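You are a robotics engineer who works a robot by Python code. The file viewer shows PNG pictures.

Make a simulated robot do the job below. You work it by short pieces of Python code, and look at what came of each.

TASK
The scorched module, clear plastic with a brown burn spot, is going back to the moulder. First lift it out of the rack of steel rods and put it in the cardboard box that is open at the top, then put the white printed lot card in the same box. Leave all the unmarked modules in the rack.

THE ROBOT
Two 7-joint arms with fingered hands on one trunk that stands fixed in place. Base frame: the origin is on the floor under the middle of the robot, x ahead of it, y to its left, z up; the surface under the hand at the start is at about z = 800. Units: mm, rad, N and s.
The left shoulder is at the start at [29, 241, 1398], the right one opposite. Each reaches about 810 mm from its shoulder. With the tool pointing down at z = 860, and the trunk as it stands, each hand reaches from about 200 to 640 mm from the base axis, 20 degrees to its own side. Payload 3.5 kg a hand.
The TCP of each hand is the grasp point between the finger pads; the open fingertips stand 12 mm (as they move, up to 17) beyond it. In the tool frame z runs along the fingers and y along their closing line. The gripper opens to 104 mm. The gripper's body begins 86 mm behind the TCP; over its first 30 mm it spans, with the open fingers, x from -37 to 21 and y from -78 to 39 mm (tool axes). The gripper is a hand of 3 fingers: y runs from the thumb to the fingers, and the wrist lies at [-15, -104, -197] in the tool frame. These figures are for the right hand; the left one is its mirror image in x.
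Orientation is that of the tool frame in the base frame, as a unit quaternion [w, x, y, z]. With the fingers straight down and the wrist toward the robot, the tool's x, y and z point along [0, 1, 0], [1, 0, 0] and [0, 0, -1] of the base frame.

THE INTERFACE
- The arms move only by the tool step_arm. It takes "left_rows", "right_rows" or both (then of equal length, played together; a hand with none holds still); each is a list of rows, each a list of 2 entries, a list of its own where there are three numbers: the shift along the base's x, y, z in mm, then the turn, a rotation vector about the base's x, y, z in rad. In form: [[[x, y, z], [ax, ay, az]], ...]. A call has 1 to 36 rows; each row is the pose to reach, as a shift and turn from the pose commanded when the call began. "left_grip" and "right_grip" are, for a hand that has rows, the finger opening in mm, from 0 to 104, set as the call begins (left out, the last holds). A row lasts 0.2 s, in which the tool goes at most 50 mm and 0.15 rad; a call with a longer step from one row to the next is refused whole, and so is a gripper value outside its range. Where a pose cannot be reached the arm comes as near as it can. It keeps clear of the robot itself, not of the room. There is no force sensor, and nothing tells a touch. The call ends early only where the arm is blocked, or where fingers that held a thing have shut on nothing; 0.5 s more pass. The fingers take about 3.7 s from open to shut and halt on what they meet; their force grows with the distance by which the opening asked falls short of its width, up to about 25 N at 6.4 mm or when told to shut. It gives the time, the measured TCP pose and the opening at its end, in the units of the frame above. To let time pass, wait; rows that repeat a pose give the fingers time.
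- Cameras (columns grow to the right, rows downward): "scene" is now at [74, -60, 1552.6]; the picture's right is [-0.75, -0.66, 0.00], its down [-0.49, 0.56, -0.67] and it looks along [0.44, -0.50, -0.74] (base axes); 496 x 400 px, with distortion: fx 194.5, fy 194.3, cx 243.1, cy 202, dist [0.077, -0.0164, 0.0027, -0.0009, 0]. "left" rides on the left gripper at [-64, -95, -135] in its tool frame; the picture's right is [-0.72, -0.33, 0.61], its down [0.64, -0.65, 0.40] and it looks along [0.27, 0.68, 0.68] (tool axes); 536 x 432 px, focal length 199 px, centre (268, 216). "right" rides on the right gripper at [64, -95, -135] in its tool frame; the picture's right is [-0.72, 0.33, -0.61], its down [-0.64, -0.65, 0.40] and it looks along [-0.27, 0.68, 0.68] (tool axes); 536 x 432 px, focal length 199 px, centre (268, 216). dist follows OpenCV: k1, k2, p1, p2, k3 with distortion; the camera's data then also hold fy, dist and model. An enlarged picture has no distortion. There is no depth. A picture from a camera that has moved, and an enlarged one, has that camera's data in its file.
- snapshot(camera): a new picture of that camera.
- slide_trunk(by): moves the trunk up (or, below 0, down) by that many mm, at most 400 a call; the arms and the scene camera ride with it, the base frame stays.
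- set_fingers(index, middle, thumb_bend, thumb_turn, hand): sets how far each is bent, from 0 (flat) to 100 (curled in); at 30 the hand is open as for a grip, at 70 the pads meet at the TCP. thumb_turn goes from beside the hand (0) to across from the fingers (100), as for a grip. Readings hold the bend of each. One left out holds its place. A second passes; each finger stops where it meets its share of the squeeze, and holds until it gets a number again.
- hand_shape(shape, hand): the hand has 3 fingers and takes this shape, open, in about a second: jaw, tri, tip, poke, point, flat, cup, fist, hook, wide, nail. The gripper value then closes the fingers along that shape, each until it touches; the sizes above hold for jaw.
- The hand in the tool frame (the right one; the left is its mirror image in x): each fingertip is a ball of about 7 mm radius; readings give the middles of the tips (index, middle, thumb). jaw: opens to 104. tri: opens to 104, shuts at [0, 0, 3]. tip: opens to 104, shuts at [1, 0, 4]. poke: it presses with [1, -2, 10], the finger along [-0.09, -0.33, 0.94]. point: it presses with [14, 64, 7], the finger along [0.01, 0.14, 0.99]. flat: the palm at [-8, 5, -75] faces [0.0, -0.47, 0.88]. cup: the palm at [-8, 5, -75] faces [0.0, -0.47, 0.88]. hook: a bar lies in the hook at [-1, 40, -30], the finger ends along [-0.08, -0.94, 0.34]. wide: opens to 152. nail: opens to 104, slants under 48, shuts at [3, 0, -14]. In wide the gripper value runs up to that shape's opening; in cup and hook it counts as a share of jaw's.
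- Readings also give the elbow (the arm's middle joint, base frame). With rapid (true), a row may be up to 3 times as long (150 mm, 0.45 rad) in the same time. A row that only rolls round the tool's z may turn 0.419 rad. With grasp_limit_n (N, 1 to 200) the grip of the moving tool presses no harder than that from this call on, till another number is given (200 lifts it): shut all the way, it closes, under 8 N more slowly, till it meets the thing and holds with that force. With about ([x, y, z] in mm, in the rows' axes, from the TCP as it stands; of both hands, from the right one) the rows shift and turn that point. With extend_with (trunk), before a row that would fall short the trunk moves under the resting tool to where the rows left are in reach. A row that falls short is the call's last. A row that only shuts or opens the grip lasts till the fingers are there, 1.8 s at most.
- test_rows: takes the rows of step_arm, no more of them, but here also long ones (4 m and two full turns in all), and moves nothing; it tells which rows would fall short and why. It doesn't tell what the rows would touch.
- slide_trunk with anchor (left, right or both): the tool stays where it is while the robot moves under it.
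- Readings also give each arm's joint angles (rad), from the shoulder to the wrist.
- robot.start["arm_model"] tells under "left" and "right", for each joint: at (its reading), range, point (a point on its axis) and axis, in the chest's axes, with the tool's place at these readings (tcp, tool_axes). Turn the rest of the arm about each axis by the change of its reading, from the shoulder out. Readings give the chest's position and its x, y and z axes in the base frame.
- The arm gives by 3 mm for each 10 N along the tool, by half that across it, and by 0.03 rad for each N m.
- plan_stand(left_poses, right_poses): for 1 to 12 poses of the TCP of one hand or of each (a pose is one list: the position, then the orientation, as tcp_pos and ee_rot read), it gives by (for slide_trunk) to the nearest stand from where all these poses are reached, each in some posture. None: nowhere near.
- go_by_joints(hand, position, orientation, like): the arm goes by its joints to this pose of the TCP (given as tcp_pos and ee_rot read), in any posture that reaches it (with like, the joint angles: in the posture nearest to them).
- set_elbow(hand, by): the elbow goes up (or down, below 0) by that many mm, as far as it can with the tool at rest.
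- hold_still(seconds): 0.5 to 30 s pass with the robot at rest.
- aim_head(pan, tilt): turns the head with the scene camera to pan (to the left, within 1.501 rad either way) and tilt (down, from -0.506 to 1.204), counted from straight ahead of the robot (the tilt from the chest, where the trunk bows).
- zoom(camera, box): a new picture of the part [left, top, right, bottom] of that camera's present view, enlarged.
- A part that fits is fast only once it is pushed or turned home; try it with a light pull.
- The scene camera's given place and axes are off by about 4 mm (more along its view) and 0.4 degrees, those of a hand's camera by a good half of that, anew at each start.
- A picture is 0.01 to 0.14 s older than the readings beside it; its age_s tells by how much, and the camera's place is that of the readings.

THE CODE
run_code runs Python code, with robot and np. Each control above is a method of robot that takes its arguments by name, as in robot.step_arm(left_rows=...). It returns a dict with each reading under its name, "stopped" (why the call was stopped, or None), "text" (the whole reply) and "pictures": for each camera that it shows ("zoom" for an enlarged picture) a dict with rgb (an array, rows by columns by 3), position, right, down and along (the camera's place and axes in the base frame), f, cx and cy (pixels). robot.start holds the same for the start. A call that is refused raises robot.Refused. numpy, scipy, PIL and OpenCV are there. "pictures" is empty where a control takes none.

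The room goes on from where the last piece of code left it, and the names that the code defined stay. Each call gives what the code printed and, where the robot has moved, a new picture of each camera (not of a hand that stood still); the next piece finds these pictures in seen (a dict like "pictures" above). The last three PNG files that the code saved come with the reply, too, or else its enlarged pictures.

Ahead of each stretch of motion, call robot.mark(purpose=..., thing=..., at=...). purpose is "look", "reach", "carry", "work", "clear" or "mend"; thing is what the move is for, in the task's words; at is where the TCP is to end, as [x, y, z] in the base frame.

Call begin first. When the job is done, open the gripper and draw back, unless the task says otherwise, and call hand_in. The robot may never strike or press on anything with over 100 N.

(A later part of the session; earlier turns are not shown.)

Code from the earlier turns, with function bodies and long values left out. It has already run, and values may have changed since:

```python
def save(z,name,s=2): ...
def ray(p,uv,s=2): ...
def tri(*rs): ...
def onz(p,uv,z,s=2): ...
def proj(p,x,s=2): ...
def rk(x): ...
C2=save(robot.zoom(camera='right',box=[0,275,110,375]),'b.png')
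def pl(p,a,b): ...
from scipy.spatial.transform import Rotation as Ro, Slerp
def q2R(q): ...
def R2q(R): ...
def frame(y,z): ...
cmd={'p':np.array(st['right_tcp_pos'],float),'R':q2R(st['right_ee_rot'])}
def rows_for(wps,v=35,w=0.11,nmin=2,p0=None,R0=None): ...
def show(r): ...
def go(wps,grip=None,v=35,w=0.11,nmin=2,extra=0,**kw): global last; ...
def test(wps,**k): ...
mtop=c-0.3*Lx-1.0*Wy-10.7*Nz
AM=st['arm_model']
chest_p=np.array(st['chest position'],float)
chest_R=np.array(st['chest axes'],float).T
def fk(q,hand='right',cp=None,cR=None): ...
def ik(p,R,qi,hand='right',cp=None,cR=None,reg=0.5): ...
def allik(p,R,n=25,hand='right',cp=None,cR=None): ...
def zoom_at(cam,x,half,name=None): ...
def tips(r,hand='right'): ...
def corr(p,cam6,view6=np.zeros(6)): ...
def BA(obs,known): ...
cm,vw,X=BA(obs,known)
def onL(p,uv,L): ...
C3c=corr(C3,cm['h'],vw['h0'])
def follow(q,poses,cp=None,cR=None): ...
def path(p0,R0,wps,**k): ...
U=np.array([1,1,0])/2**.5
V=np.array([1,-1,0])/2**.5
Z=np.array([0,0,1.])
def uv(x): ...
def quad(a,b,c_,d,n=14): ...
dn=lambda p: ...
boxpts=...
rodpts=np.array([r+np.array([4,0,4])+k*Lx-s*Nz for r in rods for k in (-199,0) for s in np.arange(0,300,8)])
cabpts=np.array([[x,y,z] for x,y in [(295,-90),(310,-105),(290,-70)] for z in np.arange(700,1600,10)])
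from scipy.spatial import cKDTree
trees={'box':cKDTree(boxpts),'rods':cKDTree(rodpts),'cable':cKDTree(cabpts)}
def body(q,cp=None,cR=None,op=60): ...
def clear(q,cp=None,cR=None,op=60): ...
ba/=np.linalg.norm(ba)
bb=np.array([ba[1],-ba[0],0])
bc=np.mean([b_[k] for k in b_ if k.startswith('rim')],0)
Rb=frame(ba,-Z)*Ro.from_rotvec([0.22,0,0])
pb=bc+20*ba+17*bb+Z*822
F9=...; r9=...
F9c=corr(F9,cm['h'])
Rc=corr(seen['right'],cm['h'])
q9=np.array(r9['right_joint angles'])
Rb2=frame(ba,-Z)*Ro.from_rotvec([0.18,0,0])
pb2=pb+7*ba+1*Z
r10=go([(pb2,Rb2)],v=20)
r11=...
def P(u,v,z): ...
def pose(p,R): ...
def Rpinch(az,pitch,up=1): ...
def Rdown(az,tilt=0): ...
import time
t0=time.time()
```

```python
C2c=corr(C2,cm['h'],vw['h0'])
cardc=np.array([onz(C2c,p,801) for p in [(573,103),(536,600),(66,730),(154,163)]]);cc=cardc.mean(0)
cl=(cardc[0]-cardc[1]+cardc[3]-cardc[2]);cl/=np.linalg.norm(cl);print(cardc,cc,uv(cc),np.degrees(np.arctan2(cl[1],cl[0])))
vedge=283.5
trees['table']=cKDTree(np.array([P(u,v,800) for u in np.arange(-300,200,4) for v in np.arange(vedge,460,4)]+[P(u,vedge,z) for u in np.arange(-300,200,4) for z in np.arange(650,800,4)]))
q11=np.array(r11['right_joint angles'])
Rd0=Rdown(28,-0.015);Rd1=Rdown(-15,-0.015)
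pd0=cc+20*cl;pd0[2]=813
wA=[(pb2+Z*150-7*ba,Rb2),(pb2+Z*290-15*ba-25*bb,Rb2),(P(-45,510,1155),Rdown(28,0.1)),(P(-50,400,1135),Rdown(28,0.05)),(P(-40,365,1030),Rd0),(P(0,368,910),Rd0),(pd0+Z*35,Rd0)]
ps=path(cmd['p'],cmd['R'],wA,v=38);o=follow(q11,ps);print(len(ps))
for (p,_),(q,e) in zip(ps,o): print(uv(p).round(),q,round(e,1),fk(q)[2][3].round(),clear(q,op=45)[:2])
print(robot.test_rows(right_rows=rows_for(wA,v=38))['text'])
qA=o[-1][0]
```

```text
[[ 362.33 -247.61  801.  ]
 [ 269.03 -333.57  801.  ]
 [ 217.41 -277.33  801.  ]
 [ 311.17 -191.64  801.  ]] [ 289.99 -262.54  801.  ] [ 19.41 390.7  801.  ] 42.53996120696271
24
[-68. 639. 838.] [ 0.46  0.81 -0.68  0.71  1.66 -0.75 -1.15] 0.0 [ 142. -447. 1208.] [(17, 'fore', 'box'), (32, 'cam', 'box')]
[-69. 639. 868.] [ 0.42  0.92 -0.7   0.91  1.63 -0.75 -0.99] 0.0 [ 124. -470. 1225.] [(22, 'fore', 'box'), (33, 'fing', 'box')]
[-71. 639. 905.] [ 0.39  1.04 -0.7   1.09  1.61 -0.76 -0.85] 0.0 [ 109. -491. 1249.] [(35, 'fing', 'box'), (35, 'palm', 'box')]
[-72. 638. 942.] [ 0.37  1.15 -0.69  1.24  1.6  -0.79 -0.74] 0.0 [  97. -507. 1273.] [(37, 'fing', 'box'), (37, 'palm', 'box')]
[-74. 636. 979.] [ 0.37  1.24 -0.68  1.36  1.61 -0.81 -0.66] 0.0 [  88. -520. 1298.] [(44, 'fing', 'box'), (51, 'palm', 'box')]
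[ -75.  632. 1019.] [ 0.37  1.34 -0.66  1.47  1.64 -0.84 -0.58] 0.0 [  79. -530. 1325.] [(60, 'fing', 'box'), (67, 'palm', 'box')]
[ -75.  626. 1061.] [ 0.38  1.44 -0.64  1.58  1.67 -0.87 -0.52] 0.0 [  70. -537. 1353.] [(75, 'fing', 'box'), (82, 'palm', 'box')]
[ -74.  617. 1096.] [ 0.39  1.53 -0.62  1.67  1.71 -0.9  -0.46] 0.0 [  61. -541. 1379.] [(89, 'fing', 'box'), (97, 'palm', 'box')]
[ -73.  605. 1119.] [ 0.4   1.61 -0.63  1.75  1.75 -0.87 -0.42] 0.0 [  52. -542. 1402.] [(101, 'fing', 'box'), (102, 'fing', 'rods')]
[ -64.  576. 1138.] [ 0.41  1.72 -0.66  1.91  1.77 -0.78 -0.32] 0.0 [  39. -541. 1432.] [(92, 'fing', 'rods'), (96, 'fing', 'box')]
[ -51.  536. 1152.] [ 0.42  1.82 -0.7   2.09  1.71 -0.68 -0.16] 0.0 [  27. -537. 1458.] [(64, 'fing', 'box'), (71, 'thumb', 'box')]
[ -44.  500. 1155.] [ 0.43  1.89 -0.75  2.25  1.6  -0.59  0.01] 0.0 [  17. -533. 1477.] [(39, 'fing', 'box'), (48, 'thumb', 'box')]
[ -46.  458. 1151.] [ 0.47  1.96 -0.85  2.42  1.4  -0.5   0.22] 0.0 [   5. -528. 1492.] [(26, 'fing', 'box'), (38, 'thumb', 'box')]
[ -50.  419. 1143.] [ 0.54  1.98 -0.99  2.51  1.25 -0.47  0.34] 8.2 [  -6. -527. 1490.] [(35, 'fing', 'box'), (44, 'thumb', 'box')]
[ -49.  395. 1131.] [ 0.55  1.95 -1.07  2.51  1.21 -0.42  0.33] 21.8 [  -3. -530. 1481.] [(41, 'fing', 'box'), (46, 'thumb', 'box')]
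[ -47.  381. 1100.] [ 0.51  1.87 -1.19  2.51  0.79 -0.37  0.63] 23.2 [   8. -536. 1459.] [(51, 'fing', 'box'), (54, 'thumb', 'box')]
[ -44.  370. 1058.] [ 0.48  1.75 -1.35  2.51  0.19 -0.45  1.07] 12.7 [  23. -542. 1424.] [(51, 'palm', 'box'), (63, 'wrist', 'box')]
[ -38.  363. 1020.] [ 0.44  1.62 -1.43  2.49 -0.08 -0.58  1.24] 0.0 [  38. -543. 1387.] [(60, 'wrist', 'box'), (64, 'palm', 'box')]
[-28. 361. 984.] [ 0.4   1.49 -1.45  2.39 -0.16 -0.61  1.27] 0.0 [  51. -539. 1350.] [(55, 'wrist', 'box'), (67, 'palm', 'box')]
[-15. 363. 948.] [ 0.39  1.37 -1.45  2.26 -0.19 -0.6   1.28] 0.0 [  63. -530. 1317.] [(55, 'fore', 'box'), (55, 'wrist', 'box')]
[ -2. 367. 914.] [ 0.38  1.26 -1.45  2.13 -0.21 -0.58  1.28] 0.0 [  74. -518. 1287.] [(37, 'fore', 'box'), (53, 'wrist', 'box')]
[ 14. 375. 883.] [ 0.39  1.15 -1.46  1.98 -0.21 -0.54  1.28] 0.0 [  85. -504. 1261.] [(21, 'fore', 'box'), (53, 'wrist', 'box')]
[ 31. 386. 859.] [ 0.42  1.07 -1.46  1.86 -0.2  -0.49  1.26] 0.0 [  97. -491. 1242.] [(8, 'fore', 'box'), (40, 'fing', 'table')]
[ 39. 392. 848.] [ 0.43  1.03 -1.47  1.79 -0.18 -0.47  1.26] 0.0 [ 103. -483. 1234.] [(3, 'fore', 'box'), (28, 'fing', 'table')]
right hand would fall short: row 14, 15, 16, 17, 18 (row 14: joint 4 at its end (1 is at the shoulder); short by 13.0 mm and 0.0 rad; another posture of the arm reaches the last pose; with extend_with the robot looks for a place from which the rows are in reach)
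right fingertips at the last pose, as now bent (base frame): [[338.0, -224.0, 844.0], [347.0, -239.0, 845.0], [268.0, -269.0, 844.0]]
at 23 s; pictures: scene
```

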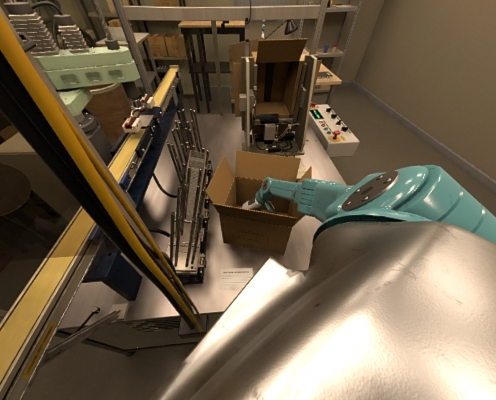

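```python
m_=AM['right'];AX=np.array(m_['axis']);AX/=np.linalg.norm(AX,axis=1)[:,None];PT=np.array(m_['point']);AT=np.array(m_['at']);RG=np.array(m_['range'])
KK=[np.array([[0,-a[2],a[1]],[a[2],0,-a[0]],[-a[1],a[0],0]]) for a in AX];K2=[k@k for k in KK];TA=np.array(m_['tool_axes']).T;TC=np.array(m_['tcp'])
def fkj(q):
    R=chest_R.copy();t=chest_p.copy();pts=np.zeros((7,3));ax=np.zeros((7,3))
    for i in range(7):
        pts[i]=R@PT[i]+t;ax[i]=R@AX[i];th=q[i]-AT[i]
        R=R@(np.eye(3)+np.sin(th)*KK[i]+(1-np.cos(th))*K2[i]);t=pts[i]-R@PT[i]
    x=R@TC+t
    return x,R@TA,np.vstack([np.cross(ax,x-pts).T/1000,ax.T*0.3])
def follow2(q,poses):
    out=[];q=q.copy()
    for p,R in poses:
        M=R.as_matrix()
        for it in range(8):
            x,Rr,J=fkj(q);E=M@Rr.T;e=np.r_[(p-x)/1000,0.15*np.array([E[2,1]-E[1,2],E[0,2]-E[2,0],E[1,0]-E[0,1]])]
            if np.linalg.norm(e)<2e-4: break
            q=np.clip(q+(0.5 if it<2 else 1)*J.T@np.linalg.solve(J@J.T+1e-5*np.eye(6),e),RG[:,0]+.03,RG[:,1]-.03)
        out.append((q.copy(),np.linalg.norm(e)*1000))
    return out
def rep(q,p0,R0,wps,op=45,every=1,skip=(),**k):
    ps=path(p0,R0,wps,**k);o=follow2(q,ps)
    for i,((p,_),(q,e)) in enumerate(zip(ps,o)):
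        if i%every==0 or i==len(ps)-1: print(i,uv(p).round(),q,round(e,1),fk(q)[2][3].round(),clear(q,op=op)[:2])
    return o[-1][0]
for az0 in (28,5):
    Rd0=Rdown(az0,-0.015)
    wA=[(pb2+Z*150-7*ba,Rb2),(pb2+Z*280-25*ba-25*bb,Rdown(25,0.1)),(P(-120,520,1150),Rdown(15,0.0)),(P(-130,390,1140),Rdown(az0,-0.15)),(P(-100,345,1030),Rdown(az0,-0.15)),(P(-25,360,910),Rd0),(pd0+Z*35,Rd0)]
    qA=rep(q11,cmd['p'],cmd['R'],wA,every=2,v=38)
    print(robot.test_rows(right_rows=rows_for(wA,v=38))['text'])
```

```text
0 [-68. 639. 838.] [ 0.46  0.81 -0.68  0.7   1.66 -0.75 -1.15] 0.1 [ 142. -446. 1208.] [(16, 'fore', 'box'), (31, 'cam', 'box')]
2 [-70. 639. 903.] [ 0.39  1.03 -0.71  1.08  1.61 -0.76 -0.85] 0.0 [ 110. -490. 1247.] [(34, 'fing', 'box'), (34, 'palm', 'box')]
4 [-74. 636. 974.] [ 0.37  1.23 -0.68  1.35  1.61 -0.81 -0.67] 0.2 [  89. -519. 1295.] [(42, 'fing', 'box'), (49, 'palm', 'box')]
6 [ -78.  625. 1051.] [ 0.3   1.47 -0.64  1.59  1.73 -0.76 -0.53] 0.0 [  63. -539. 1360.] [(78, 'fing', 'box'), (86, 'palm', 'box')]
8 [ -86.  602. 1110.] [ 0.28  1.75 -0.7   1.81  1.92 -0.58 -0.47] 0.0 [  41. -540. 1439.] [(114, 'fing', 'box'), (116, 'thumb', 'box')]
10 [-113.  540. 1147.] [ 0.39  2.1  -0.99  2.15  2.06 -0.24 -0.42] 0.0 [  -4. -513. 1526.] [(79, 'thumb', 'box'), (88, 'fing', 'box')]
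12 [-131.  466. 1148.] [ 0.73  2.24 -1.39  2.4   2.07 -0.16 -0.62] 0.0 [ -74. -495. 1526.] [(33, 'thumb', 'box'), (36, 'fing', 'box')]
14 [-132.  394. 1141.] [ 1.08  2.38 -1.78  2.48  2.07 -0.25 -0.94] 40.2 [-147. -469. 1491.] [(18, 'fing', 'box'), (29, 'thumb', 'box')]
16 [-114.  363. 1093.] [ 0.78  2.16 -1.86  2.48  1.97  0.17 -0.99] 58.5 [ -76. -507. 1498.] [(19, 'fing', 'box'), (33, 'palm', 'box')]
18 [ -96.  342. 1018.] [ 0.62  1.78 -1.93  2.46  2.14  0.51 -1.23] 0.0 [  -0. -541. 1422.] [(64, 'wrist', 'box'), (67, 'palm', 'box')]
20 [-60. 347. 955.] [ 0.63  1.49 -1.89  2.3   2.47  0.6  -1.46] 0.2 [  51. -538. 1350.] [(57, 'wrist', 'box'), (68, 'fore', 'box')]
22 [-16. 364. 899.] [ 0.69  1.24 -1.87  2.08  2.7   0.6  -1.57] 0.2 [  98. -517. 1296.] [(31, 'fore', 'box'), (53, 'wrist', 'box')]
24 [ 29. 386. 857.] [ 0.72  1.05 -1.85  1.85  2.77  0.53 -1.55] 0.1 [ 133. -489. 1260.] [(5, 'fore', 'box'), (37, 'fing', 'table')]
25 [ 39. 392. 848.] [ 0.73  1.01 -1.85  1.79  2.78  0.51 -1.55] 0.0 [ 140. -482. 1253.] [(1, 'fore', 'box'), (28, 'fing', 'table')]
right hand would fall short: row 15, 16, 17, 18, 19 (row 15: joint 4 at its end (1 is at the shoulder); short by 20.0 mm and 0.052 rad; another posture of the arm reaches the last pose; with extend_with the robot looks for a place from which the rows are in reach)
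right fingertips at the last pose, as now bent (base frame): [[338.0, -224.0, 844.0], [347.0, -239.0, 845.0], [268.0, -269.0, 844.0]]
0 [-68. 639. 838.] [ 0.46  0.81 -0.68  0.7   1.66 -0.75 -1.15] 0.1 [ 142. -446. 1208.] [(16, 'fore', 'box'), (31, 'cam', 'box')]
2 [-70. 639. 903.] [ 0.39  1.03 -0.71  1.08  1.61 -0.76 -0.85] 0.0 [ 110. -490. 1247.] [(34, 'fing', 'box'), (34, 'palm', 'box')]
4 [-74. 636. 974.] [ 0.37  1.23 -0.68  1.35  1.61 -0.81 -0.67] 0.2 [  89. -519. 1295.] [(42, 'fing', 'box'), (49, 'palm', 'box')]
6 [ -78.  625. 1051.] [ 0.3   1.47 -0.64  1.59  1.73 -0.76 -0.53] 0.0 [  63. -539. 1360.] [(78, 'fing', 'box'), (86, 'palm', 'box')]
8 [ -86.  602. 1110.] [ 0.28  1.75 -0.7   1.81  1.92 -0.58 -0.47] 0.0 [  41. -540. 1439.] [(114, 'fing', 'box'), (116, 'thumb', 'box')]
10 [-113.  540. 1147.] [ 0.39  2.1  -0.99  2.15  2.06 -0.24 -0.42] 0.0 [  -4. -513. 1526.] [(79, 'thumb', 'box'), (88, 'fing', 'box')]
12 [-131.  466. 1148.] [ 0.3   2.33 -1.22  2.47  2.04  0.2  -0.4 ] 0.0 [ -14. -478. 1581.] [(32, 'thumb', 'box'), (39, 'fing', 'box')]
14 [-132.  394. 1141.] [ 0.26  2.43 -1.51  2.48  2.01  0.57 -0.57] 151.0 [ -19. -460. 1602.] [(38, 'thumb', 'box'), (43, 'fing', 'box')]
16 [-114.  363. 1093.] [ 0.16  2.11 -1.57  2.48  2.19  0.85 -0.93] 155.9 [  10. -514. 1526.] [(11, 'fing', 'box'), (21, 'thumb', 'box')]
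18 [ -96.  342. 1018.] [ 0.13  1.64 -1.59  2.48  2.31  1.04 -1.17] 44.4 [  29. -543. 1389.] [(43, 'palm', 'box'), (57, 'fing', 'box')]
20 [-60. 347. 955.] [ 0.21  1.38 -1.52  2.38  2.56  1.01 -1.34] 0.0 [  45. -531. 1315.] [(86, 'palm', 'box'), (86, 'wrist', 'box')]
22 [-16. 364. 899.] [ 0.31  1.17 -1.49  2.15  2.77  0.94 -1.46] 0.2 [  71. -507. 1261.] [(59, 'fore', 'box'), (79, 'fing', 'table')]
24 [ 29. 386. 857.] [ 0.38  1.   -1.48  1.91  2.83  0.86 -1.51] 6.1 [  97. -478. 1224.] [(29, 'fore', 'box'), (39, 'fing', 'table')]
25 [ 39. 392. 848.] [ 0.41  0.96 -1.49  1.85  2.83  0.84 -1.51] 12.2 [ 104. -471. 1217.] [(23, 'fore', 'box'), (32, 'fing', 'table')]
right hand would fall short: row 14, 15, 16, 17, 18, 19, 20, 21, 22 (row 14: joint 4 at its end (1 is at the shoulder); short by 29.0 mm and 0.052 rad; another posture of the arm reaches the last pose; with extend_with the robot looks for a place from which the rows are in reach)
right fingertips at the last pose, as now bent (base frame): [[345.0, -239.0, 844.0], [348.0, -256.0, 845.0], [263.0, -253.0, 844.0]]
at 23 s; pictures: scene
```

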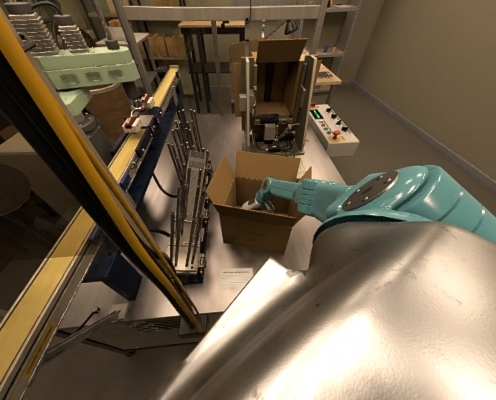

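```python
envtree=cKDTree(np.vstack([boxpts,rodpts,cabpts]))
def cl_env(q,op=45,card=False):
    b=body(q,op=op);Pp=np.vstack([v[0] for v in b.values()]);rr=np.concatenate([[v[1]]*len(v[0]) for v in b.values()])
    if card:
        x,R,_=fkj(q);cp_=np.array([x+R@np.array([a,0,zz]) for a in (-40,0,40) for zz in (-12,30,70,115)]);Pp=np.vstack([Pp,cp_]);rr=np.r_[rr,np.zeros(len(cp_))]
    return (envtree.query(Pp)[0]-rr).min()
def Rgen(az,t,s): return Rdown(az,t)*Ro.from_rotvec([0,s,0])
def cost_path(q,p0,R0,wps,card=False,**k):
    ps=path(p0,R0,wps,**k);o=follow2(q,ps);Q=np.array([q]+[a for a,e in o])
    cs=np.array([cl_env(a,card=card) for a,e in o])
    lim=np.minimum(Q-RG[:,0],RG[:,1]-Q).min()
    return sum(e for a,e in o)*2+np.sum(np.maximum(0,45-cs)**2)/20+400*max(0,0.2-lim)+len(ps)*2+30*np.sum(np.diff(Q,axis=0)**2),o[-1][0]
def es(f,x0,sig,it=25,lam=16,seed=0):
    rs=np.random.RandomState(seed);x=np.array(x0,float);sig=np.array(sig,float);best=(f(x),x.copy())
    for i in range(it):
        Xs=x+sig*rs.randn(lam,len(x));fs=np.array([f(a) for a in Xs]);k=np.argsort(fs)[:4]
        if fs[k[0]]<best[0]: best=(fs[k[0]],Xs[k[0]].copy())
        x=np.array([.45,.28,.17,.1])@Xs[k];sig*=0.94
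    return best
def wpsA(x,az0=15):
    return [(pb2+Z*150-7*ba,Rb2),(pb2+Z*260-15*ba-20*bb,Rgen(x[0],x[1],0))]+[(P(*x[i:i+3]),Rgen(*x[i+3:i+6])) for i in (2,8,14)]+[(pd0+Z*35,Rdown(az0,-0.015))]
x0=[30,0.05, -60,520,1150,40,-0.3,0, -50,390,1140,45,-0.5,0, -30,350,980,30,-0.4,0]
sg=[5,.07]+[20,15,15,8,.12,.1]*3
t0=time.time()
bA=es(lambda x:cost_path(q11,cmd['p'],cmd['R'],wpsA(x),v=38)[0],x0,sg,it=28);print(bA,time.time()-t0)
wA=wpsA(bA[1]);qA=rep(q11,cmd['p'],cmd['R'],wA,every=2,v=38)
print(robot.test_rows(right_rows=rows_for(wA,v=38))['text'])
```

```text
(np.float64(295.8222432959899), array([  33.55,    0.12,  -68.96,  522.84, 1201.15,   22.8 ,   -0.15,    0.11,    7.55,  421.13, 1139.27,   45.7 ,   -0.4 ,    0.17,    5.11,  366.84,  986.22,
         18.53,   -0.24,    0.09])) 13.9500412940979
0 [-68. 639. 838.] [ 0.46  0.81 -0.68  0.71  1.66 -0.75 -1.15] 0.1 [ 142. -447. 1208.] [(17, 'fore', 'box'), (31, 'cam', 'box')]
2 [-71. 639. 905.] [ 0.39  1.04 -0.71  1.09  1.61 -0.76 -0.84] 0.0 [ 109. -491. 1249.] [(34, 'fing', 'box'), (35, 'palm', 'box')]
4 [-74. 636. 979.] [ 0.37  1.24 -0.68  1.36  1.62 -0.81 -0.67] 0.2 [  88. -520. 1298.] [(44, 'fing', 'box'), (51, 'palm', 'box')]
6 [ -75.  623. 1054.] [ 0.32  1.45 -0.62  1.57  1.77 -0.82 -0.66] 0.0 [  66. -538. 1354.] [(77, 'fing', 'box'), (84, 'palm', 'box')]
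8 [ -77.  595. 1126.] [ 0.3   1.76 -0.69  1.79  2.12 -0.63 -0.72] 0.0 [  39. -540. 1442.] [(110, 'fing', 'rods'), (112, 'fing', 'box')]
10 [ -75.  543. 1192.] [ 0.55  2.04 -0.96  2.07  2.44 -0.45 -0.81] 0.0 [ -16. -520. 1506.] [(102, 'thumb', 'box'), (105, 'fing', 'box')]
12 [ -51.  497. 1195.] [ 0.75  2.04 -1.14  2.21  2.53 -0.4  -0.94] 0.2 [ -38. -521. 1490.] [(77, 'thumb', 'box'), (84, 'fing', 'box')]
14 [ -10.  446. 1166.] [ 0.9   1.89 -1.35  2.27  2.59 -0.36 -1.17] 0.2 [ -21. -535. 1448.] [(45, 'thumb', 'box'), (61, 'fing', 'box')]
16 [  10.  413. 1126.] [ 1.01  1.79 -1.62  2.28  2.71 -0.26 -1.46] 0.0 [  -3. -541. 1417.] [(47, 'fing', 'rods'), (49, 'thumb', 'box')]
18 [   8.  386. 1067.] [ 1.27  1.71 -2.12  2.39  2.62  0.17 -1.46] 0.0 [   8. -542. 1389.] [(50, 'wrist', 'box'), (56, 'fing', 'rods')]
20 [  5. 368. 997.] [ 1.24  1.41 -2.42  2.34  2.36  0.72 -1.15] 0.0 [  84. -535. 1355.] [(57, 'wrist', 'box'), (69, 'fore', 'box')]
22 [ 14. 370. 928.] [ 1.13  1.13 -2.4   2.16  2.51  0.89 -1.09] 0.0 [ 151. -504. 1313.] [(46, 'fore', 'box'), (70, 'wrist', 'box')]
24 [ 34. 386. 863.] [ 1.07  0.9  -2.36  1.9   2.7   0.85 -1.05] 0.0 [ 194. -464. 1279.] [(21, 'fore', 'box'), (44, 'fing', 'table')]
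25 [ 39. 392. 848.] [ 1.06  0.85 -2.35  1.83  2.74  0.83 -1.04] 0.1 [ 202. -454. 1272.] [(17, 'fore', 'box'), (29, 'fing', 'table')]
every row is in reach
right fingertips at the last pose, as now bent (base frame): [[343.0, -233.0, 844.0], [348.0, -249.0, 845.0], [264.0, -260.0, 844.0]]
at 23 s; pictures: scene
```

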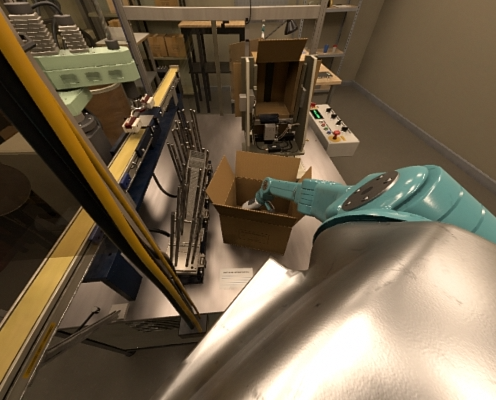

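```python
Rd0=Rdown(22,-0.015)
ppre=pd0+Z*70-12*V-12*U
sols=allik(ppre,Rd0,70)
for q,el,mg in sorted(sols,key=lambda o:(np.sign(o[0][5]),o[1][0])):
    if el[1]<-280 and mg>0.1: print(q,el,round(mg,2),clear(q,op=45)[:2])
print()
for q,el,mg in sorted(allik(P(-20,258,803),Rpinch(-10,14,-1),60),key=lambda o:(np.sign(o[0][5]),o[1][0])):
    if el[1]<-260 and mg>0.1: print(q,el,round(mg,2),clear(q,op=45)[:2])
```

```text
[-0.45  0.19  0.08  1.99  0.5  -0.91 -0.49] [ -82.5  -298.65 1122.39] 0.53 [(61, 'fore', 'box'), (63, 'fing', 'table')]
[-0.46  0.21  0.07  1.99  0.49 -0.9  -0.47] [ -82.37 -303.68 1123.45] 0.53 [(61, 'fore', 'box'), (63, 'fing', 'table')]
[-0.46  0.28  0.01  1.99  0.48 -0.86 -0.38] [ -80.8  -323.72 1128.22] 0.53 [(61, 'fore', 'box'), (63, 'fing', 'table')]
[-0.46  0.33 -0.03  1.99  0.47 -0.84 -0.31] [ -78.52 -338.5  1132.31] 0.53 [(61, 'fore', 'box'), (63, 'fing', 'table')]
[-0.41  0.61 -0.25  1.99  0.36 -0.71  0.08] [ -53.31 -407.1  1158.91] 0.53 [(61, 'fore', 'box'), (63, 'fing', 'table')]
[-0.37  0.71 -0.36  1.99  0.3  -0.68  0.26] [ -37.81 -429.9  1171.45] 0.53 [(58, 'fore', 'box'), (63, 'fing', 'table')]
[-0.35  0.75 -0.4   1.99  0.27 -0.67  0.32] [ -31.7  -437.25 1176.06] 0.53 [(55, 'fore', 'box'), (63, 'fing', 'table')]
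[-0.31  0.82 -0.49  1.99  0.21 -0.64  0.46] [ -17.69 -451.62 1186.15] 0.53 [(50, 'fore', 'box'), (63, 'fing', 'table')]
[-0.19  0.93 -0.68  1.99  0.1  -0.62  0.7 ] [   9.02 -471.92 1203.99] 0.53 [(42, 'fore', 'box'), (63, 'fing', 'table')]
[-0.16  0.95 -0.72  1.99  0.08 -0.62  0.74] [  14.09 -474.94 1207.21] 0.53 [(40, 'fore', 'box'), (63, 'fing', 'table')]
[-0.08  1.   -0.83  1.99  0.02 -0.62  0.86] [  28.42 -482.32 1216.1 ] 0.53 [(36, 'fore', 'box'), (63, 'fing', 'table')]
[ 0.26  1.1  -1.28  1.99 -0.15 -0.63  1.22] [  74.53 -496.06 1242.68] 0.53 [(27, 'fore', 'box'), (63, 'fing', 'table')]
[ 0.64  1.11 -1.73  1.99 -0.28 -0.67  1.52] [ 116.18 -497.5  1264.54] 0.53 [(25, 'fore', 'box'), (63, 'fing', 'table')]
[ 0.75  1.1  -1.87  1.99 -0.31 -0.68  1.6 ] [ 129.05 -496.02 1270.91] 0.53 [(25, 'fore', 'box'), (63, 'fing', 'table')]
[ 0.89  1.07 -2.06  1.99 -0.36 -0.71  1.72] [ 147.79 -492.22 1279.87] 0.51 [(25, 'fore', 'box'), (63, 'fing', 'table')]
[ 1.14  0.97 -2.39  1.99 -0.43 -0.78  1.96] [ 187.8  -477.38 1297.66] 0.18 [(26, 'fore', 'box'), (63, 'fing', 'table')]
[-0.46  0.29  0.01  1.99 -2.66  0.86  2.78] [ -80.52 -325.88 1128.78] 0.2 [(61, 'fore', 'box'), (63, 'fing', 'table')]

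[-0.67  0.17 -0.5   1.55 -1.21 -0.61 -1.57] [-143.26 -278.72 1151.51] 0.49 [(14, 'fing', 'table'), (25, 'thumb', 'table')]
[-0.57  0.31 -0.71  1.55 -1.12 -0.77 -1.46] [-117.47 -314.58 1143.27] 0.58 [(14, 'fing', 'table'), (25, 'thumb', 'table')]
[-0.56  0.32 -0.74  1.55 -1.11 -0.79 -1.45] [-114.01 -318.2  1142.4 ] 0.6 [(14, 'fing', 'table'), (25, 'thumb', 'table')]
[-0.52  0.36 -0.81  1.55 -1.08 -0.84 -1.41] [-103.98 -327.64 1140.08] 0.63 [(14, 'fing', 'table'), (25, 'thumb', 'table')]
[-0.5   0.38 -0.84  1.55 -1.07 -0.86 -1.39] [ -99.25 -331.62 1139.08] 0.65 [(14, 'fing', 'table'), (25, 'thumb', 'table')]
[-0.48  0.39 -0.87  1.55 -1.06 -0.88 -1.38] [ -94.41 -335.4  1138.11] 0.67 [(14, 'fing', 'table'), (25, 'thumb', 'table')]
[-0.41  0.44 -0.98  1.55 -1.01 -0.96 -1.32] [ -76.91 -347.08 1135.  ] 0.74 [(14, 'fing', 'table'), (25, 'thumb', 'table')]
[-0.41  0.44 -0.99  1.55 -1.01 -0.96 -1.32] [ -76.46 -347.35 1134.93] 0.74 [(14, 'fing', 'table'), (25, 'thumb', 'table')]
[-0.31  0.49 -1.15  1.55 -0.94 -1.05 -1.25] [ -51.03 -359.6  1131.33] 0.85 [(14, 'fing', 'table'), (25, 'thumb', 'table')]
[-0.22  0.52 -1.28  1.55 -0.89 -1.12 -1.19] [ -30.82 -366.13 1129.1 ] 0.89 [(14, 'fing', 'table'), (25, 'thumb', 'table')]
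[-0.15  0.54 -1.39  1.55 -0.84 -1.17 -1.14] [ -13.78 -369.71 1127.6 ] 0.84 [(14, 'fing', 'table'), (25, 'thumb', 'table')]
[-0.11  0.54 -1.44  1.55 -0.82 -1.2  -1.11] [  -5.36 -370.86 1126.98] 0.81 [(14, 'fing', 'table'), (25, 'thumb', 'table')]
[ 0.02  0.54 -1.63  1.55 -0.73 -1.28 -1.02] [  25.25 -371.79 1125.36] 0.72 [(14, 'fing', 'table'), (25, 'thumb', 'table')]
[ 0.11  0.53 -1.76  1.55 -0.67 -1.33 -0.96] [  45.38 -369.61 1124.84] 0.67 [(14, 'fing', 'table'), (25, 'thumb', 'table')]
[ 0.31  0.47 -2.06  1.55 -0.51 -1.45 -0.79] [  93.13 -354.98 1125.46] 0.51 [(14, 'fing', 'table'), (25, 'thumb', 'table')]
[-0.65  0.2  -0.53  1.55  1.94  0.63  1.59] [-139.98 -284.48 1150.22] 0.5 [(14, 'fing', 'table'), (25, 'thumb', 'table')]
[-0.51  0.37 -0.81  1.55  2.06  0.84  1.73] [-103.01 -328.48 1139.87] 0.64 [(14, 'fing', 'table'), (25, 'thumb', 'table')]
[-0.44  0.42 -0.93  1.55  2.11  0.92  1.79] [ -84.83 -342.16 1136.33] 0.71 [(14, 'fing', 'table'), (25, 'thumb', 'table')]
[-0.41  0.44 -0.99  1.55  2.13  0.96  1.82] [ -75.6  -347.85 1134.79] 0.73 [(14, 'fing', 'table'), (25, 'thumb', 'table')]
[-0.1   0.54 -1.46  1.55  2.33  1.21  2.04] [  -1.68 -371.24 1126.73] 0.53 [(14, 'fing', 'table'), (25, 'thumb', 'table')]
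[-0.03  0.55 -1.57  1.55  2.38  1.25  2.09] [  14.64 -372.04 1125.81] 0.48 [(14, 'fing', 'table'), (25, 'thumb', 'table')]
[-0.01  0.55 -1.59  1.55  2.39  1.26  2.1 ] [  17.76 -372.03 1125.66] 0.47 [(14, 'fing', 'table'), (25, 'thumb', 'table')]
[ 0.25  0.49 -1.98  1.55  2.58  1.42  2.3 ] [  80.54 -360.24 1125.02] 0.28 [(14, 'fing', 'table'), (25, 'thumb', 'table')]
at 23 s; pictures: none, as the robot has not moved
```

```python
def planB(x,verbose=False):
    w1=[(pb2+Z*150-7*ba,Rb2),(pb2+Z*265-12*ba-15*bb,Rgen(x[0],x[1],0)),(P(*x[2:5]),Rgen(*x[5:8]))]
    c1,qa=cost_path(q11,cmd['p'],cmd['R'],w1,v=38)
    p2,R2=P(*x[8:11]),Rgen(*x[11:14])
    qi=np.array([-0.41,0.6,-0.25,1.99,0.36,-0.71,0.08])+x[14]*np.array([0.1,0.21,-0.24,0,-0.15,0.07,0.38])
    qb,e=follow2(qi,path(ppre,Rd0,[(p2,R2)]))[-1]
    Q=np.linspace(qa,qb,14);cs=np.array([cl_env(q) for q in Q])
    c3,qc=cost_path(qb,p2,R2,[(pd0+Z*20,Rd0)],v=38)
    if verbose:
        for q in Q: xx,_,pts=fk(q);print(uv(xx).round(),q,pts[3].round(),pts[5].round(),clear(q,op=45)[:2])
        print(qc,clear(qc))
        return w1,p2,R2,qb
    return c1+c3+e*2+np.sum(np.maximum(0,50-cs)**2)/20+3*np.sum((qa-qb)**2)
x0=[30,0.0, -60,480,1170,35,-0.5,0, -30,350,900,22,-0.2,0, 0]
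sg=[5,.07]+[20,15,15,8,.12,.1]*2+[0.4]
bB=es(planB,x0,sg,it=30);print(bB)
w1,p2,R2,qb=planB(bB[1],True)
rep(q11,cmd['p'],cmd['R'],w1,every=2,v=38)
print(robot.test_rows(right_rows=rows_for(w1,v=38))['text'])
```

```text
(np.float64(161.0197796248325), array([  23.61,    0.03,  -20.66,  429.76, 1185.93,   35.18,    0.01,    0.25,   -4.31,  339.26,  948.29,   41.25,    0.24,   -0.06,    0.34]))
[ -21.  430. 1186.] [ 0.35  2.   -0.69  2.31  2.25 -0.5  -0.46] [  14. -522. 1508.] [ 242. -430. 1374.] [(75, 'fing', 'box'), (76, 'fing', 'rods')]
[ -22.  416. 1162.] [ 0.3   1.92 -0.68  2.31  2.11 -0.55 -0.42] [  26. -530. 1486.] [ 247. -420. 1353.] [(65, 'fing', 'box'), (65, 'thumb', 'box')]
[ -23.  404. 1138.] [ 0.26  1.83 -0.66  2.31  1.98 -0.59 -0.38] [  36. -536. 1463.] [ 250. -411. 1333.] [(55, 'fing', 'rods'), (57, 'thumb', 'box')]
[ -24.  393. 1115.] [ 0.21  1.75 -0.64  2.31  1.85 -0.64 -0.34] [  44. -540. 1438.] [ 252. -400. 1313.] [(51, 'fing', 'rods'), (53, 'palm', 'rods')]
[ -24.  384. 1094.] [ 0.16  1.66 -0.62  2.31  1.71 -0.69 -0.29] [  50. -542. 1413.] [ 252. -389. 1293.] [(50, 'palm', 'rods'), (56, 'fing', 'rods')]
[ -24.  375. 1073.] [ 0.11  1.58 -0.6   2.31  1.58 -0.74 -0.25] [  53. -542. 1387.] [ 250. -378. 1275.] [(54, 'palm', 'rods'), (62, 'fing', 'rods')]
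[ -22.  368. 1053.] [ 0.07  1.5  -0.58  2.3   1.44 -0.79 -0.21] [  54. -540. 1361.] [ 247. -366. 1257.] [(57, 'wrist', 'box'), (58, 'palm', 'rods')]
[ -20.  361. 1034.] [ 0.02  1.41 -0.56  2.3   1.31 -0.84 -0.17] [  52. -536. 1335.] [ 243. -354. 1241.] [(50, 'wrist', 'box'), (58, 'palm', 'box')]
[ -17.  356. 1016.] [-0.03  1.33 -0.54  2.3   1.17 -0.88 -0.13] [  48. -529. 1310.] [ 238. -342. 1225.] [(48, 'wrist', 'box'), (58, 'palm', 'box')]
[-13. 351. 999.] [-0.08  1.24 -0.52  2.3   1.04 -0.93 -0.08] [  42. -521. 1286.] [ 231. -329. 1211.] [(51, 'wrist', 'box'), (63, 'palm', 'box')]
[ -9. 347. 984.] [-0.13  1.16 -0.51  2.3   0.9  -0.98 -0.04] [  33. -511. 1263.] [ 224. -317. 1198.] [(57, 'wrist', 'box'), (70, 'palm', 'box')]
[ -7. 344. 971.] [-0.17  1.08 -0.49  2.3   0.77 -1.03  0.  ] [  23. -499. 1241.] [ 216. -305. 1186.] [(65, 'wrist', 'box'), (75, 'fore', 'box')]
[ -5. 341. 959.] [-0.22  0.99 -0.47  2.29  0.64 -1.08  0.04] [  10. -486. 1221.] [ 208. -293. 1175.] [(73, 'wrist', 'box'), (74, 'fore', 'box')]
[ -4. 339. 948.] [-0.27  0.91 -0.45  2.29  0.5  -1.12  0.08] [  -3. -470. 1204.] [ 199. -281. 1165.] [(78, 'fore', 'box'), (80, 'palm', 'rods')]
[-0.28  0.61 -0.4   1.75  0.34 -0.56  0.13] [(14, 'fing', 'table'), (18, 'thumb', 'table'), (63, 'fore', 'box')]
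0 [-68. 639. 838.] [ 0.46  0.81 -0.68  0.7   1.66 -0.75 -1.15] 0.1 [ 142. -446. 1208.] [(16, 'fore', 'box'), (31, 'cam', 'box')]
2 [-71. 639. 903.] [ 0.39  1.04 -0.71  1.09  1.61 -0.76 -0.85] 0.0 [ 109. -490. 1248.] [(35, 'fing', 'box'), (35, 'palm', 'box')]
4 [-74. 636. 976.] [ 0.36  1.24 -0.68  1.35  1.62 -0.8  -0.66] 0.2 [  88. -519. 1296.] [(43, 'fing', 'box'), (50, 'palm', 'box')]
6 [ -74.  628. 1054.] [ 0.26  1.5  -0.62  1.6   1.78 -0.68 -0.55] 0.0 [  60. -540. 1366.] [(77, 'fing', 'box'), (87, 'palm', 'box')]
8 [ -73.  610. 1108.] [ 0.25  1.7  -0.65  1.74  2.03 -0.59 -0.6 ] 0.1 [  46. -542. 1424.] [(99, 'fing', 'box'), (112, 'fing', 'rods')]
10 [ -60.  561. 1149.] [ 0.32  1.83 -0.69  1.9   2.2  -0.62 -0.63] 0.1 [  32. -537. 1462.] [(87, 'fing', 'box'), (91, 'thumb', 'box')]
12 [ -37.  485. 1178.] [ 0.37  1.95 -0.72  2.14  2.27 -0.58 -0.56] 0.2 [  17. -528. 1494.] [(56, 'fing', 'box'), (64, 'thumb', 'box')]
14 [ -21.  430. 1186.] [ 0.35  2.   -0.69  2.31  2.25 -0.5  -0.46] 0.0 [  14. -522. 1508.] [(75, 'fing', 'box'), (76, 'fing', 'rods')]
every row is in reach
right fingertips at the last pose, as now bent (base frame): [[319.0, -289.0, 1183.0], [329.0, -302.0, 1180.0], [254.0, -342.0, 1183.0]]
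at 23 s; pictures: scene
```

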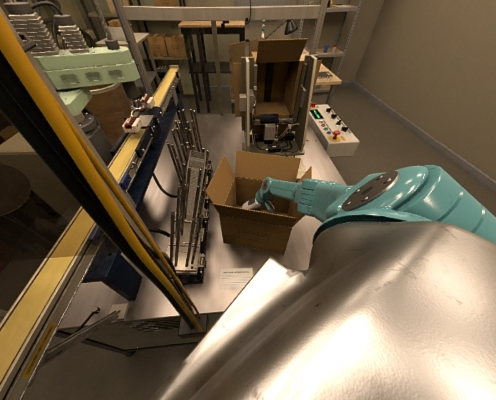

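```python
robot.mark(purpose='clear',thing='scorched module',at=w1[-1][0].tolist())
r12=go(w1,v=38)
q12=np.array(r12['right_joint angles'])
for q in np.linspace(q12,qb,12): xx,_,pts=fk(q);print(uv(xx).round(),clear(q,op=68)[:2])
F12=zoom_at('right',cc,70,'a.png')
G12=zoom_at('scene',mtop,25,'b.png')
```

```text
t 26.2 stopped None tcp [289.5, -319.3, 1186.4] rot [-0.11, 0.459, 0.88, 0.053] open 67.7 
 tips [[6.0, 41.5, 4.0], [-11.1, 40.8, 3.7], [0.6, -41.8, 3.9]] bend [43.0, 44.0, 45.0, 99.0] 
 q [0.401, 1.984, -0.728, 2.318, 2.206, -0.515, -0.428] elbow [12.2, -525.3, 1503.5] chest [7.8, 1.4, 1400.1]
 err [ 0.22 -0.81  0.47] [-0. -0. -0.]
[ -22.  430. 1186.] [(67, 'fing', 'rods'), (75, 'fing', 'box')]
[ -22.  415. 1157.] [(60, 'fing', 'rods'), (61, 'thumb', 'box')]
[ -23.  401. 1130.] [(52, 'fing', 'rods'), (52, 'thumb', 'box')]
[ -23.  390. 1103.] [(49, 'palm', 'rods'), (52, 'fing', 'rods')]
[ -22.  380. 1078.] [(50, 'palm', 'rods'), (58, 'fing', 'rods')]
[ -20.  371. 1055.] [(55, 'palm', 'rods'), (59, 'wrist', 'box')]
[ -17.  363. 1032.] [(51, 'wrist', 'box'), (58, 'palm', 'box')]
[ -13.  356. 1012.] [(49, 'wrist', 'box'), (59, 'palm', 'box')]
[ -9. 350. 993.] [(54, 'wrist', 'box'), (66, 'palm', 'box')]
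[ -6. 346. 976.] [(62, 'wrist', 'box'), (72, 'palm', 'rods')]
[ -4. 342. 961.] [(72, 'wrist', 'box'), (74, 'fore', 'box')]
[ -4. 339. 948.] [(78, 'fore', 'box'), (80, 'palm', 'rods')]
at 26 s; pictures: scene, right, a.png, b.png
```

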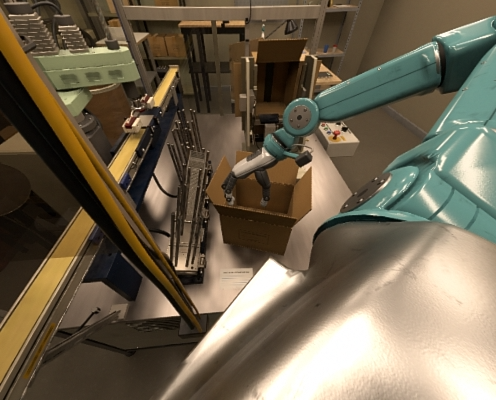

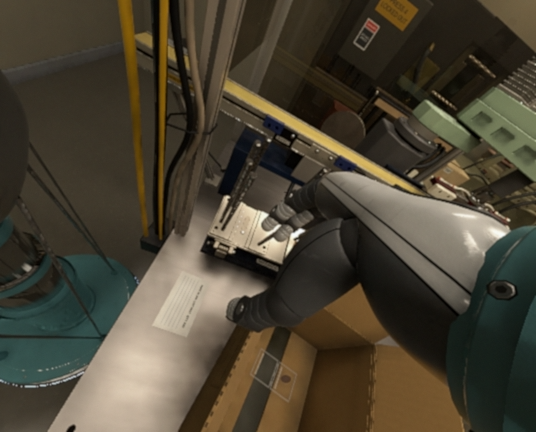

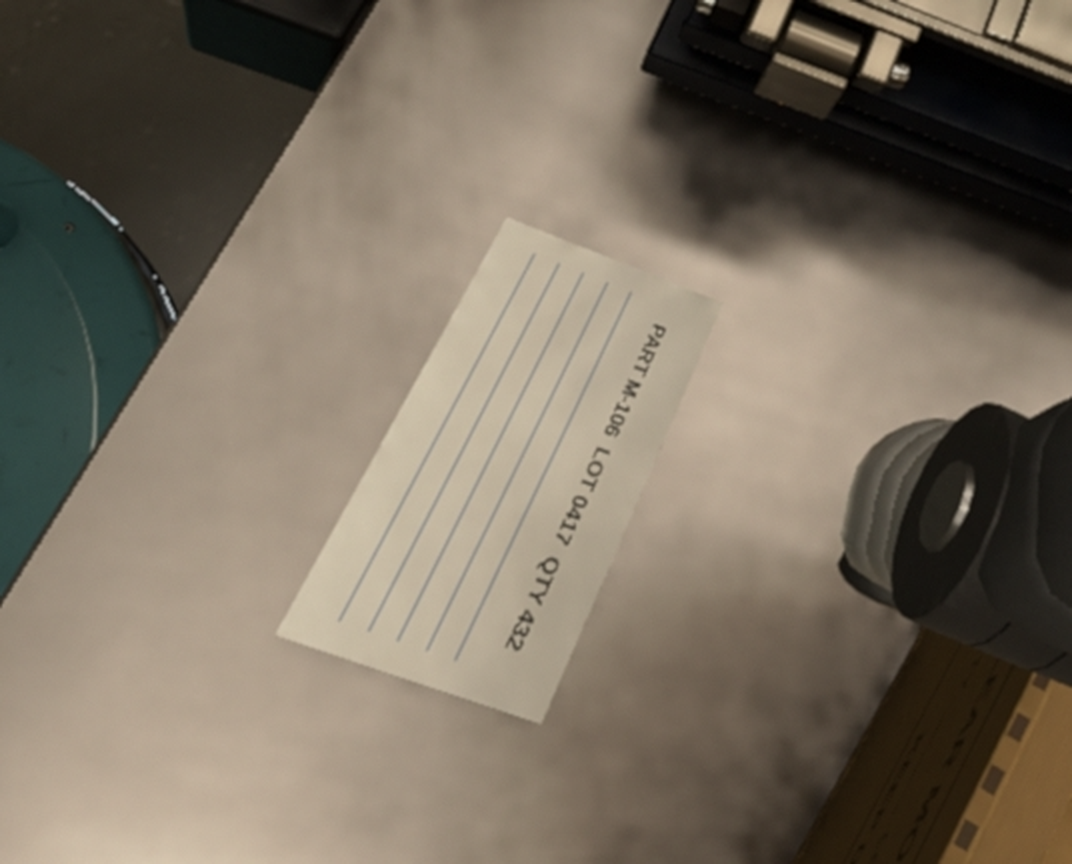

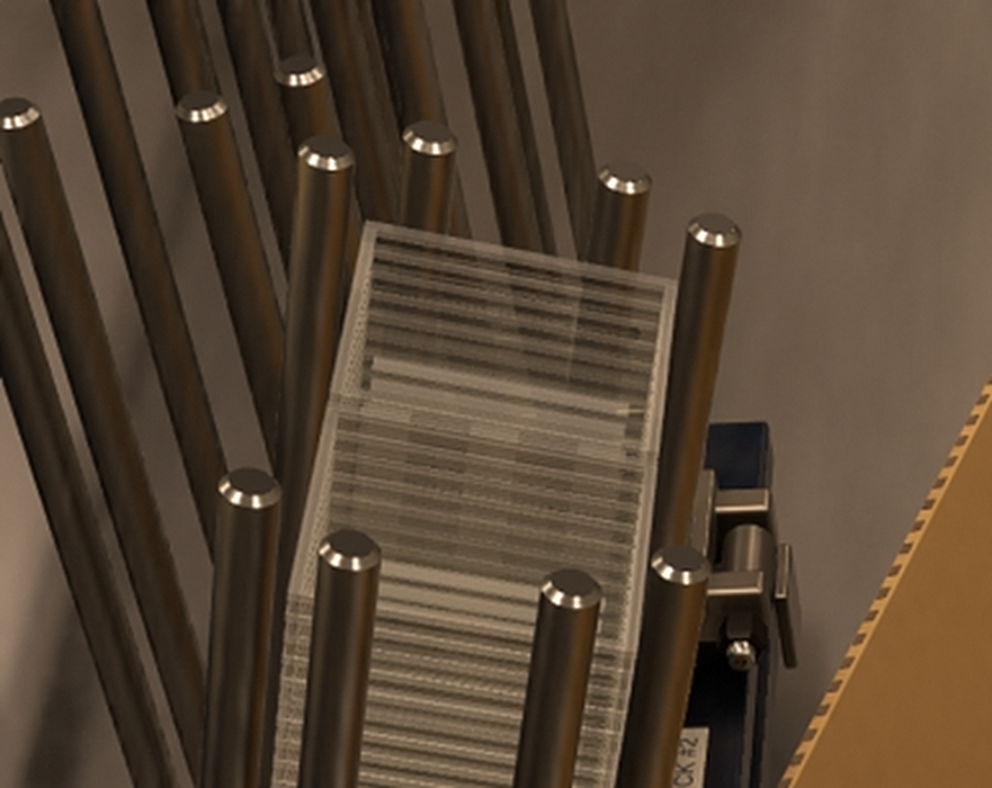

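```python
F12c=corr(F12,cm['h']);R12=corr(seen['right'],cm['h'])
for a,b in zip([(720,300),(541,723),(276,634),(508,217)],[(573,103),(536,600),(66,730),(154,163)]):
    print(uv(onz(F12c,a,801)),uv(tri(ray(F12c,a),ray(C2c,b))[0]))
print('edge',[uv(onz(F12c,a,800)) for a in [(318,92),(170,332),(2,607)]],uv(onz(R12,(50,430),800,1)))
print('post',[uv(onz(R12,a,800,1)) for a in [(175,231),(186,235),(200,250)]],'hole',uv(onz(R12,(71,428),800,1)))
M12=save(robot.zoom(camera='right',box=[235,335,315,410]),'b.png')
save(robot.zoom(camera='right',box=[0,60,260,432]),'c.png')
robot.mark(purpose='reach',thing='lot card',at=pd0.tolist())
r13=robot.go_by_joints(hand='right',position=p2.tolist(),orientation=R2q(R2),like=qb.tolist());show(r13);last=r13
cmd['p']=p2.copy();cmd['R']=R2
F13=zoom_at('right',cc-20*V,130,'a.png')
```

```text
[ 81.01 429.3  801.  ] [ 82.69 430.38 794.77]
[-46.64 424.9  801.  ] [-45.66 425.56 791.98]
[-43.19 348.89 801.  ] [-42.3  348.38 792.71]
[ 84.   354.74 801.  ] [ 85.42 354.67 796.66]
edge [array([102.42, 282.8 , 800.  ]), array([ 20.92, 283.14, 800.  ]), array([-53.41, 283.79, 800.  ])] [-204.1   284.97  800.  ]
post [array([180.89, 289.24, 800.  ]), array([181.63, 320.14, 800.  ]), array([154.2 , 372.36, 800.  ])] hole [-198.96  309.97  800.  ]
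t 28.6 stopped None tcp [236.5, -243.2, 948.3] rot [-0.027, 0.407, 0.905, -0.123] open 67.7 
 tips [[6.0, 41.5, 4.0], [-11.1, 40.8, 3.7], [0.6, -41.8, 3.9]] bend [43.0, 44.0, 45.0, 99.0] 
 q [-0.262, 0.916, -0.459, 2.293, 0.503, -1.124, 0.098] elbow [0.3, -471.7, 1204.3] chest [7.8, 1.4, 1399.9]
at 29 s; pictures: scene, right, b.png, c.png, a.png
```

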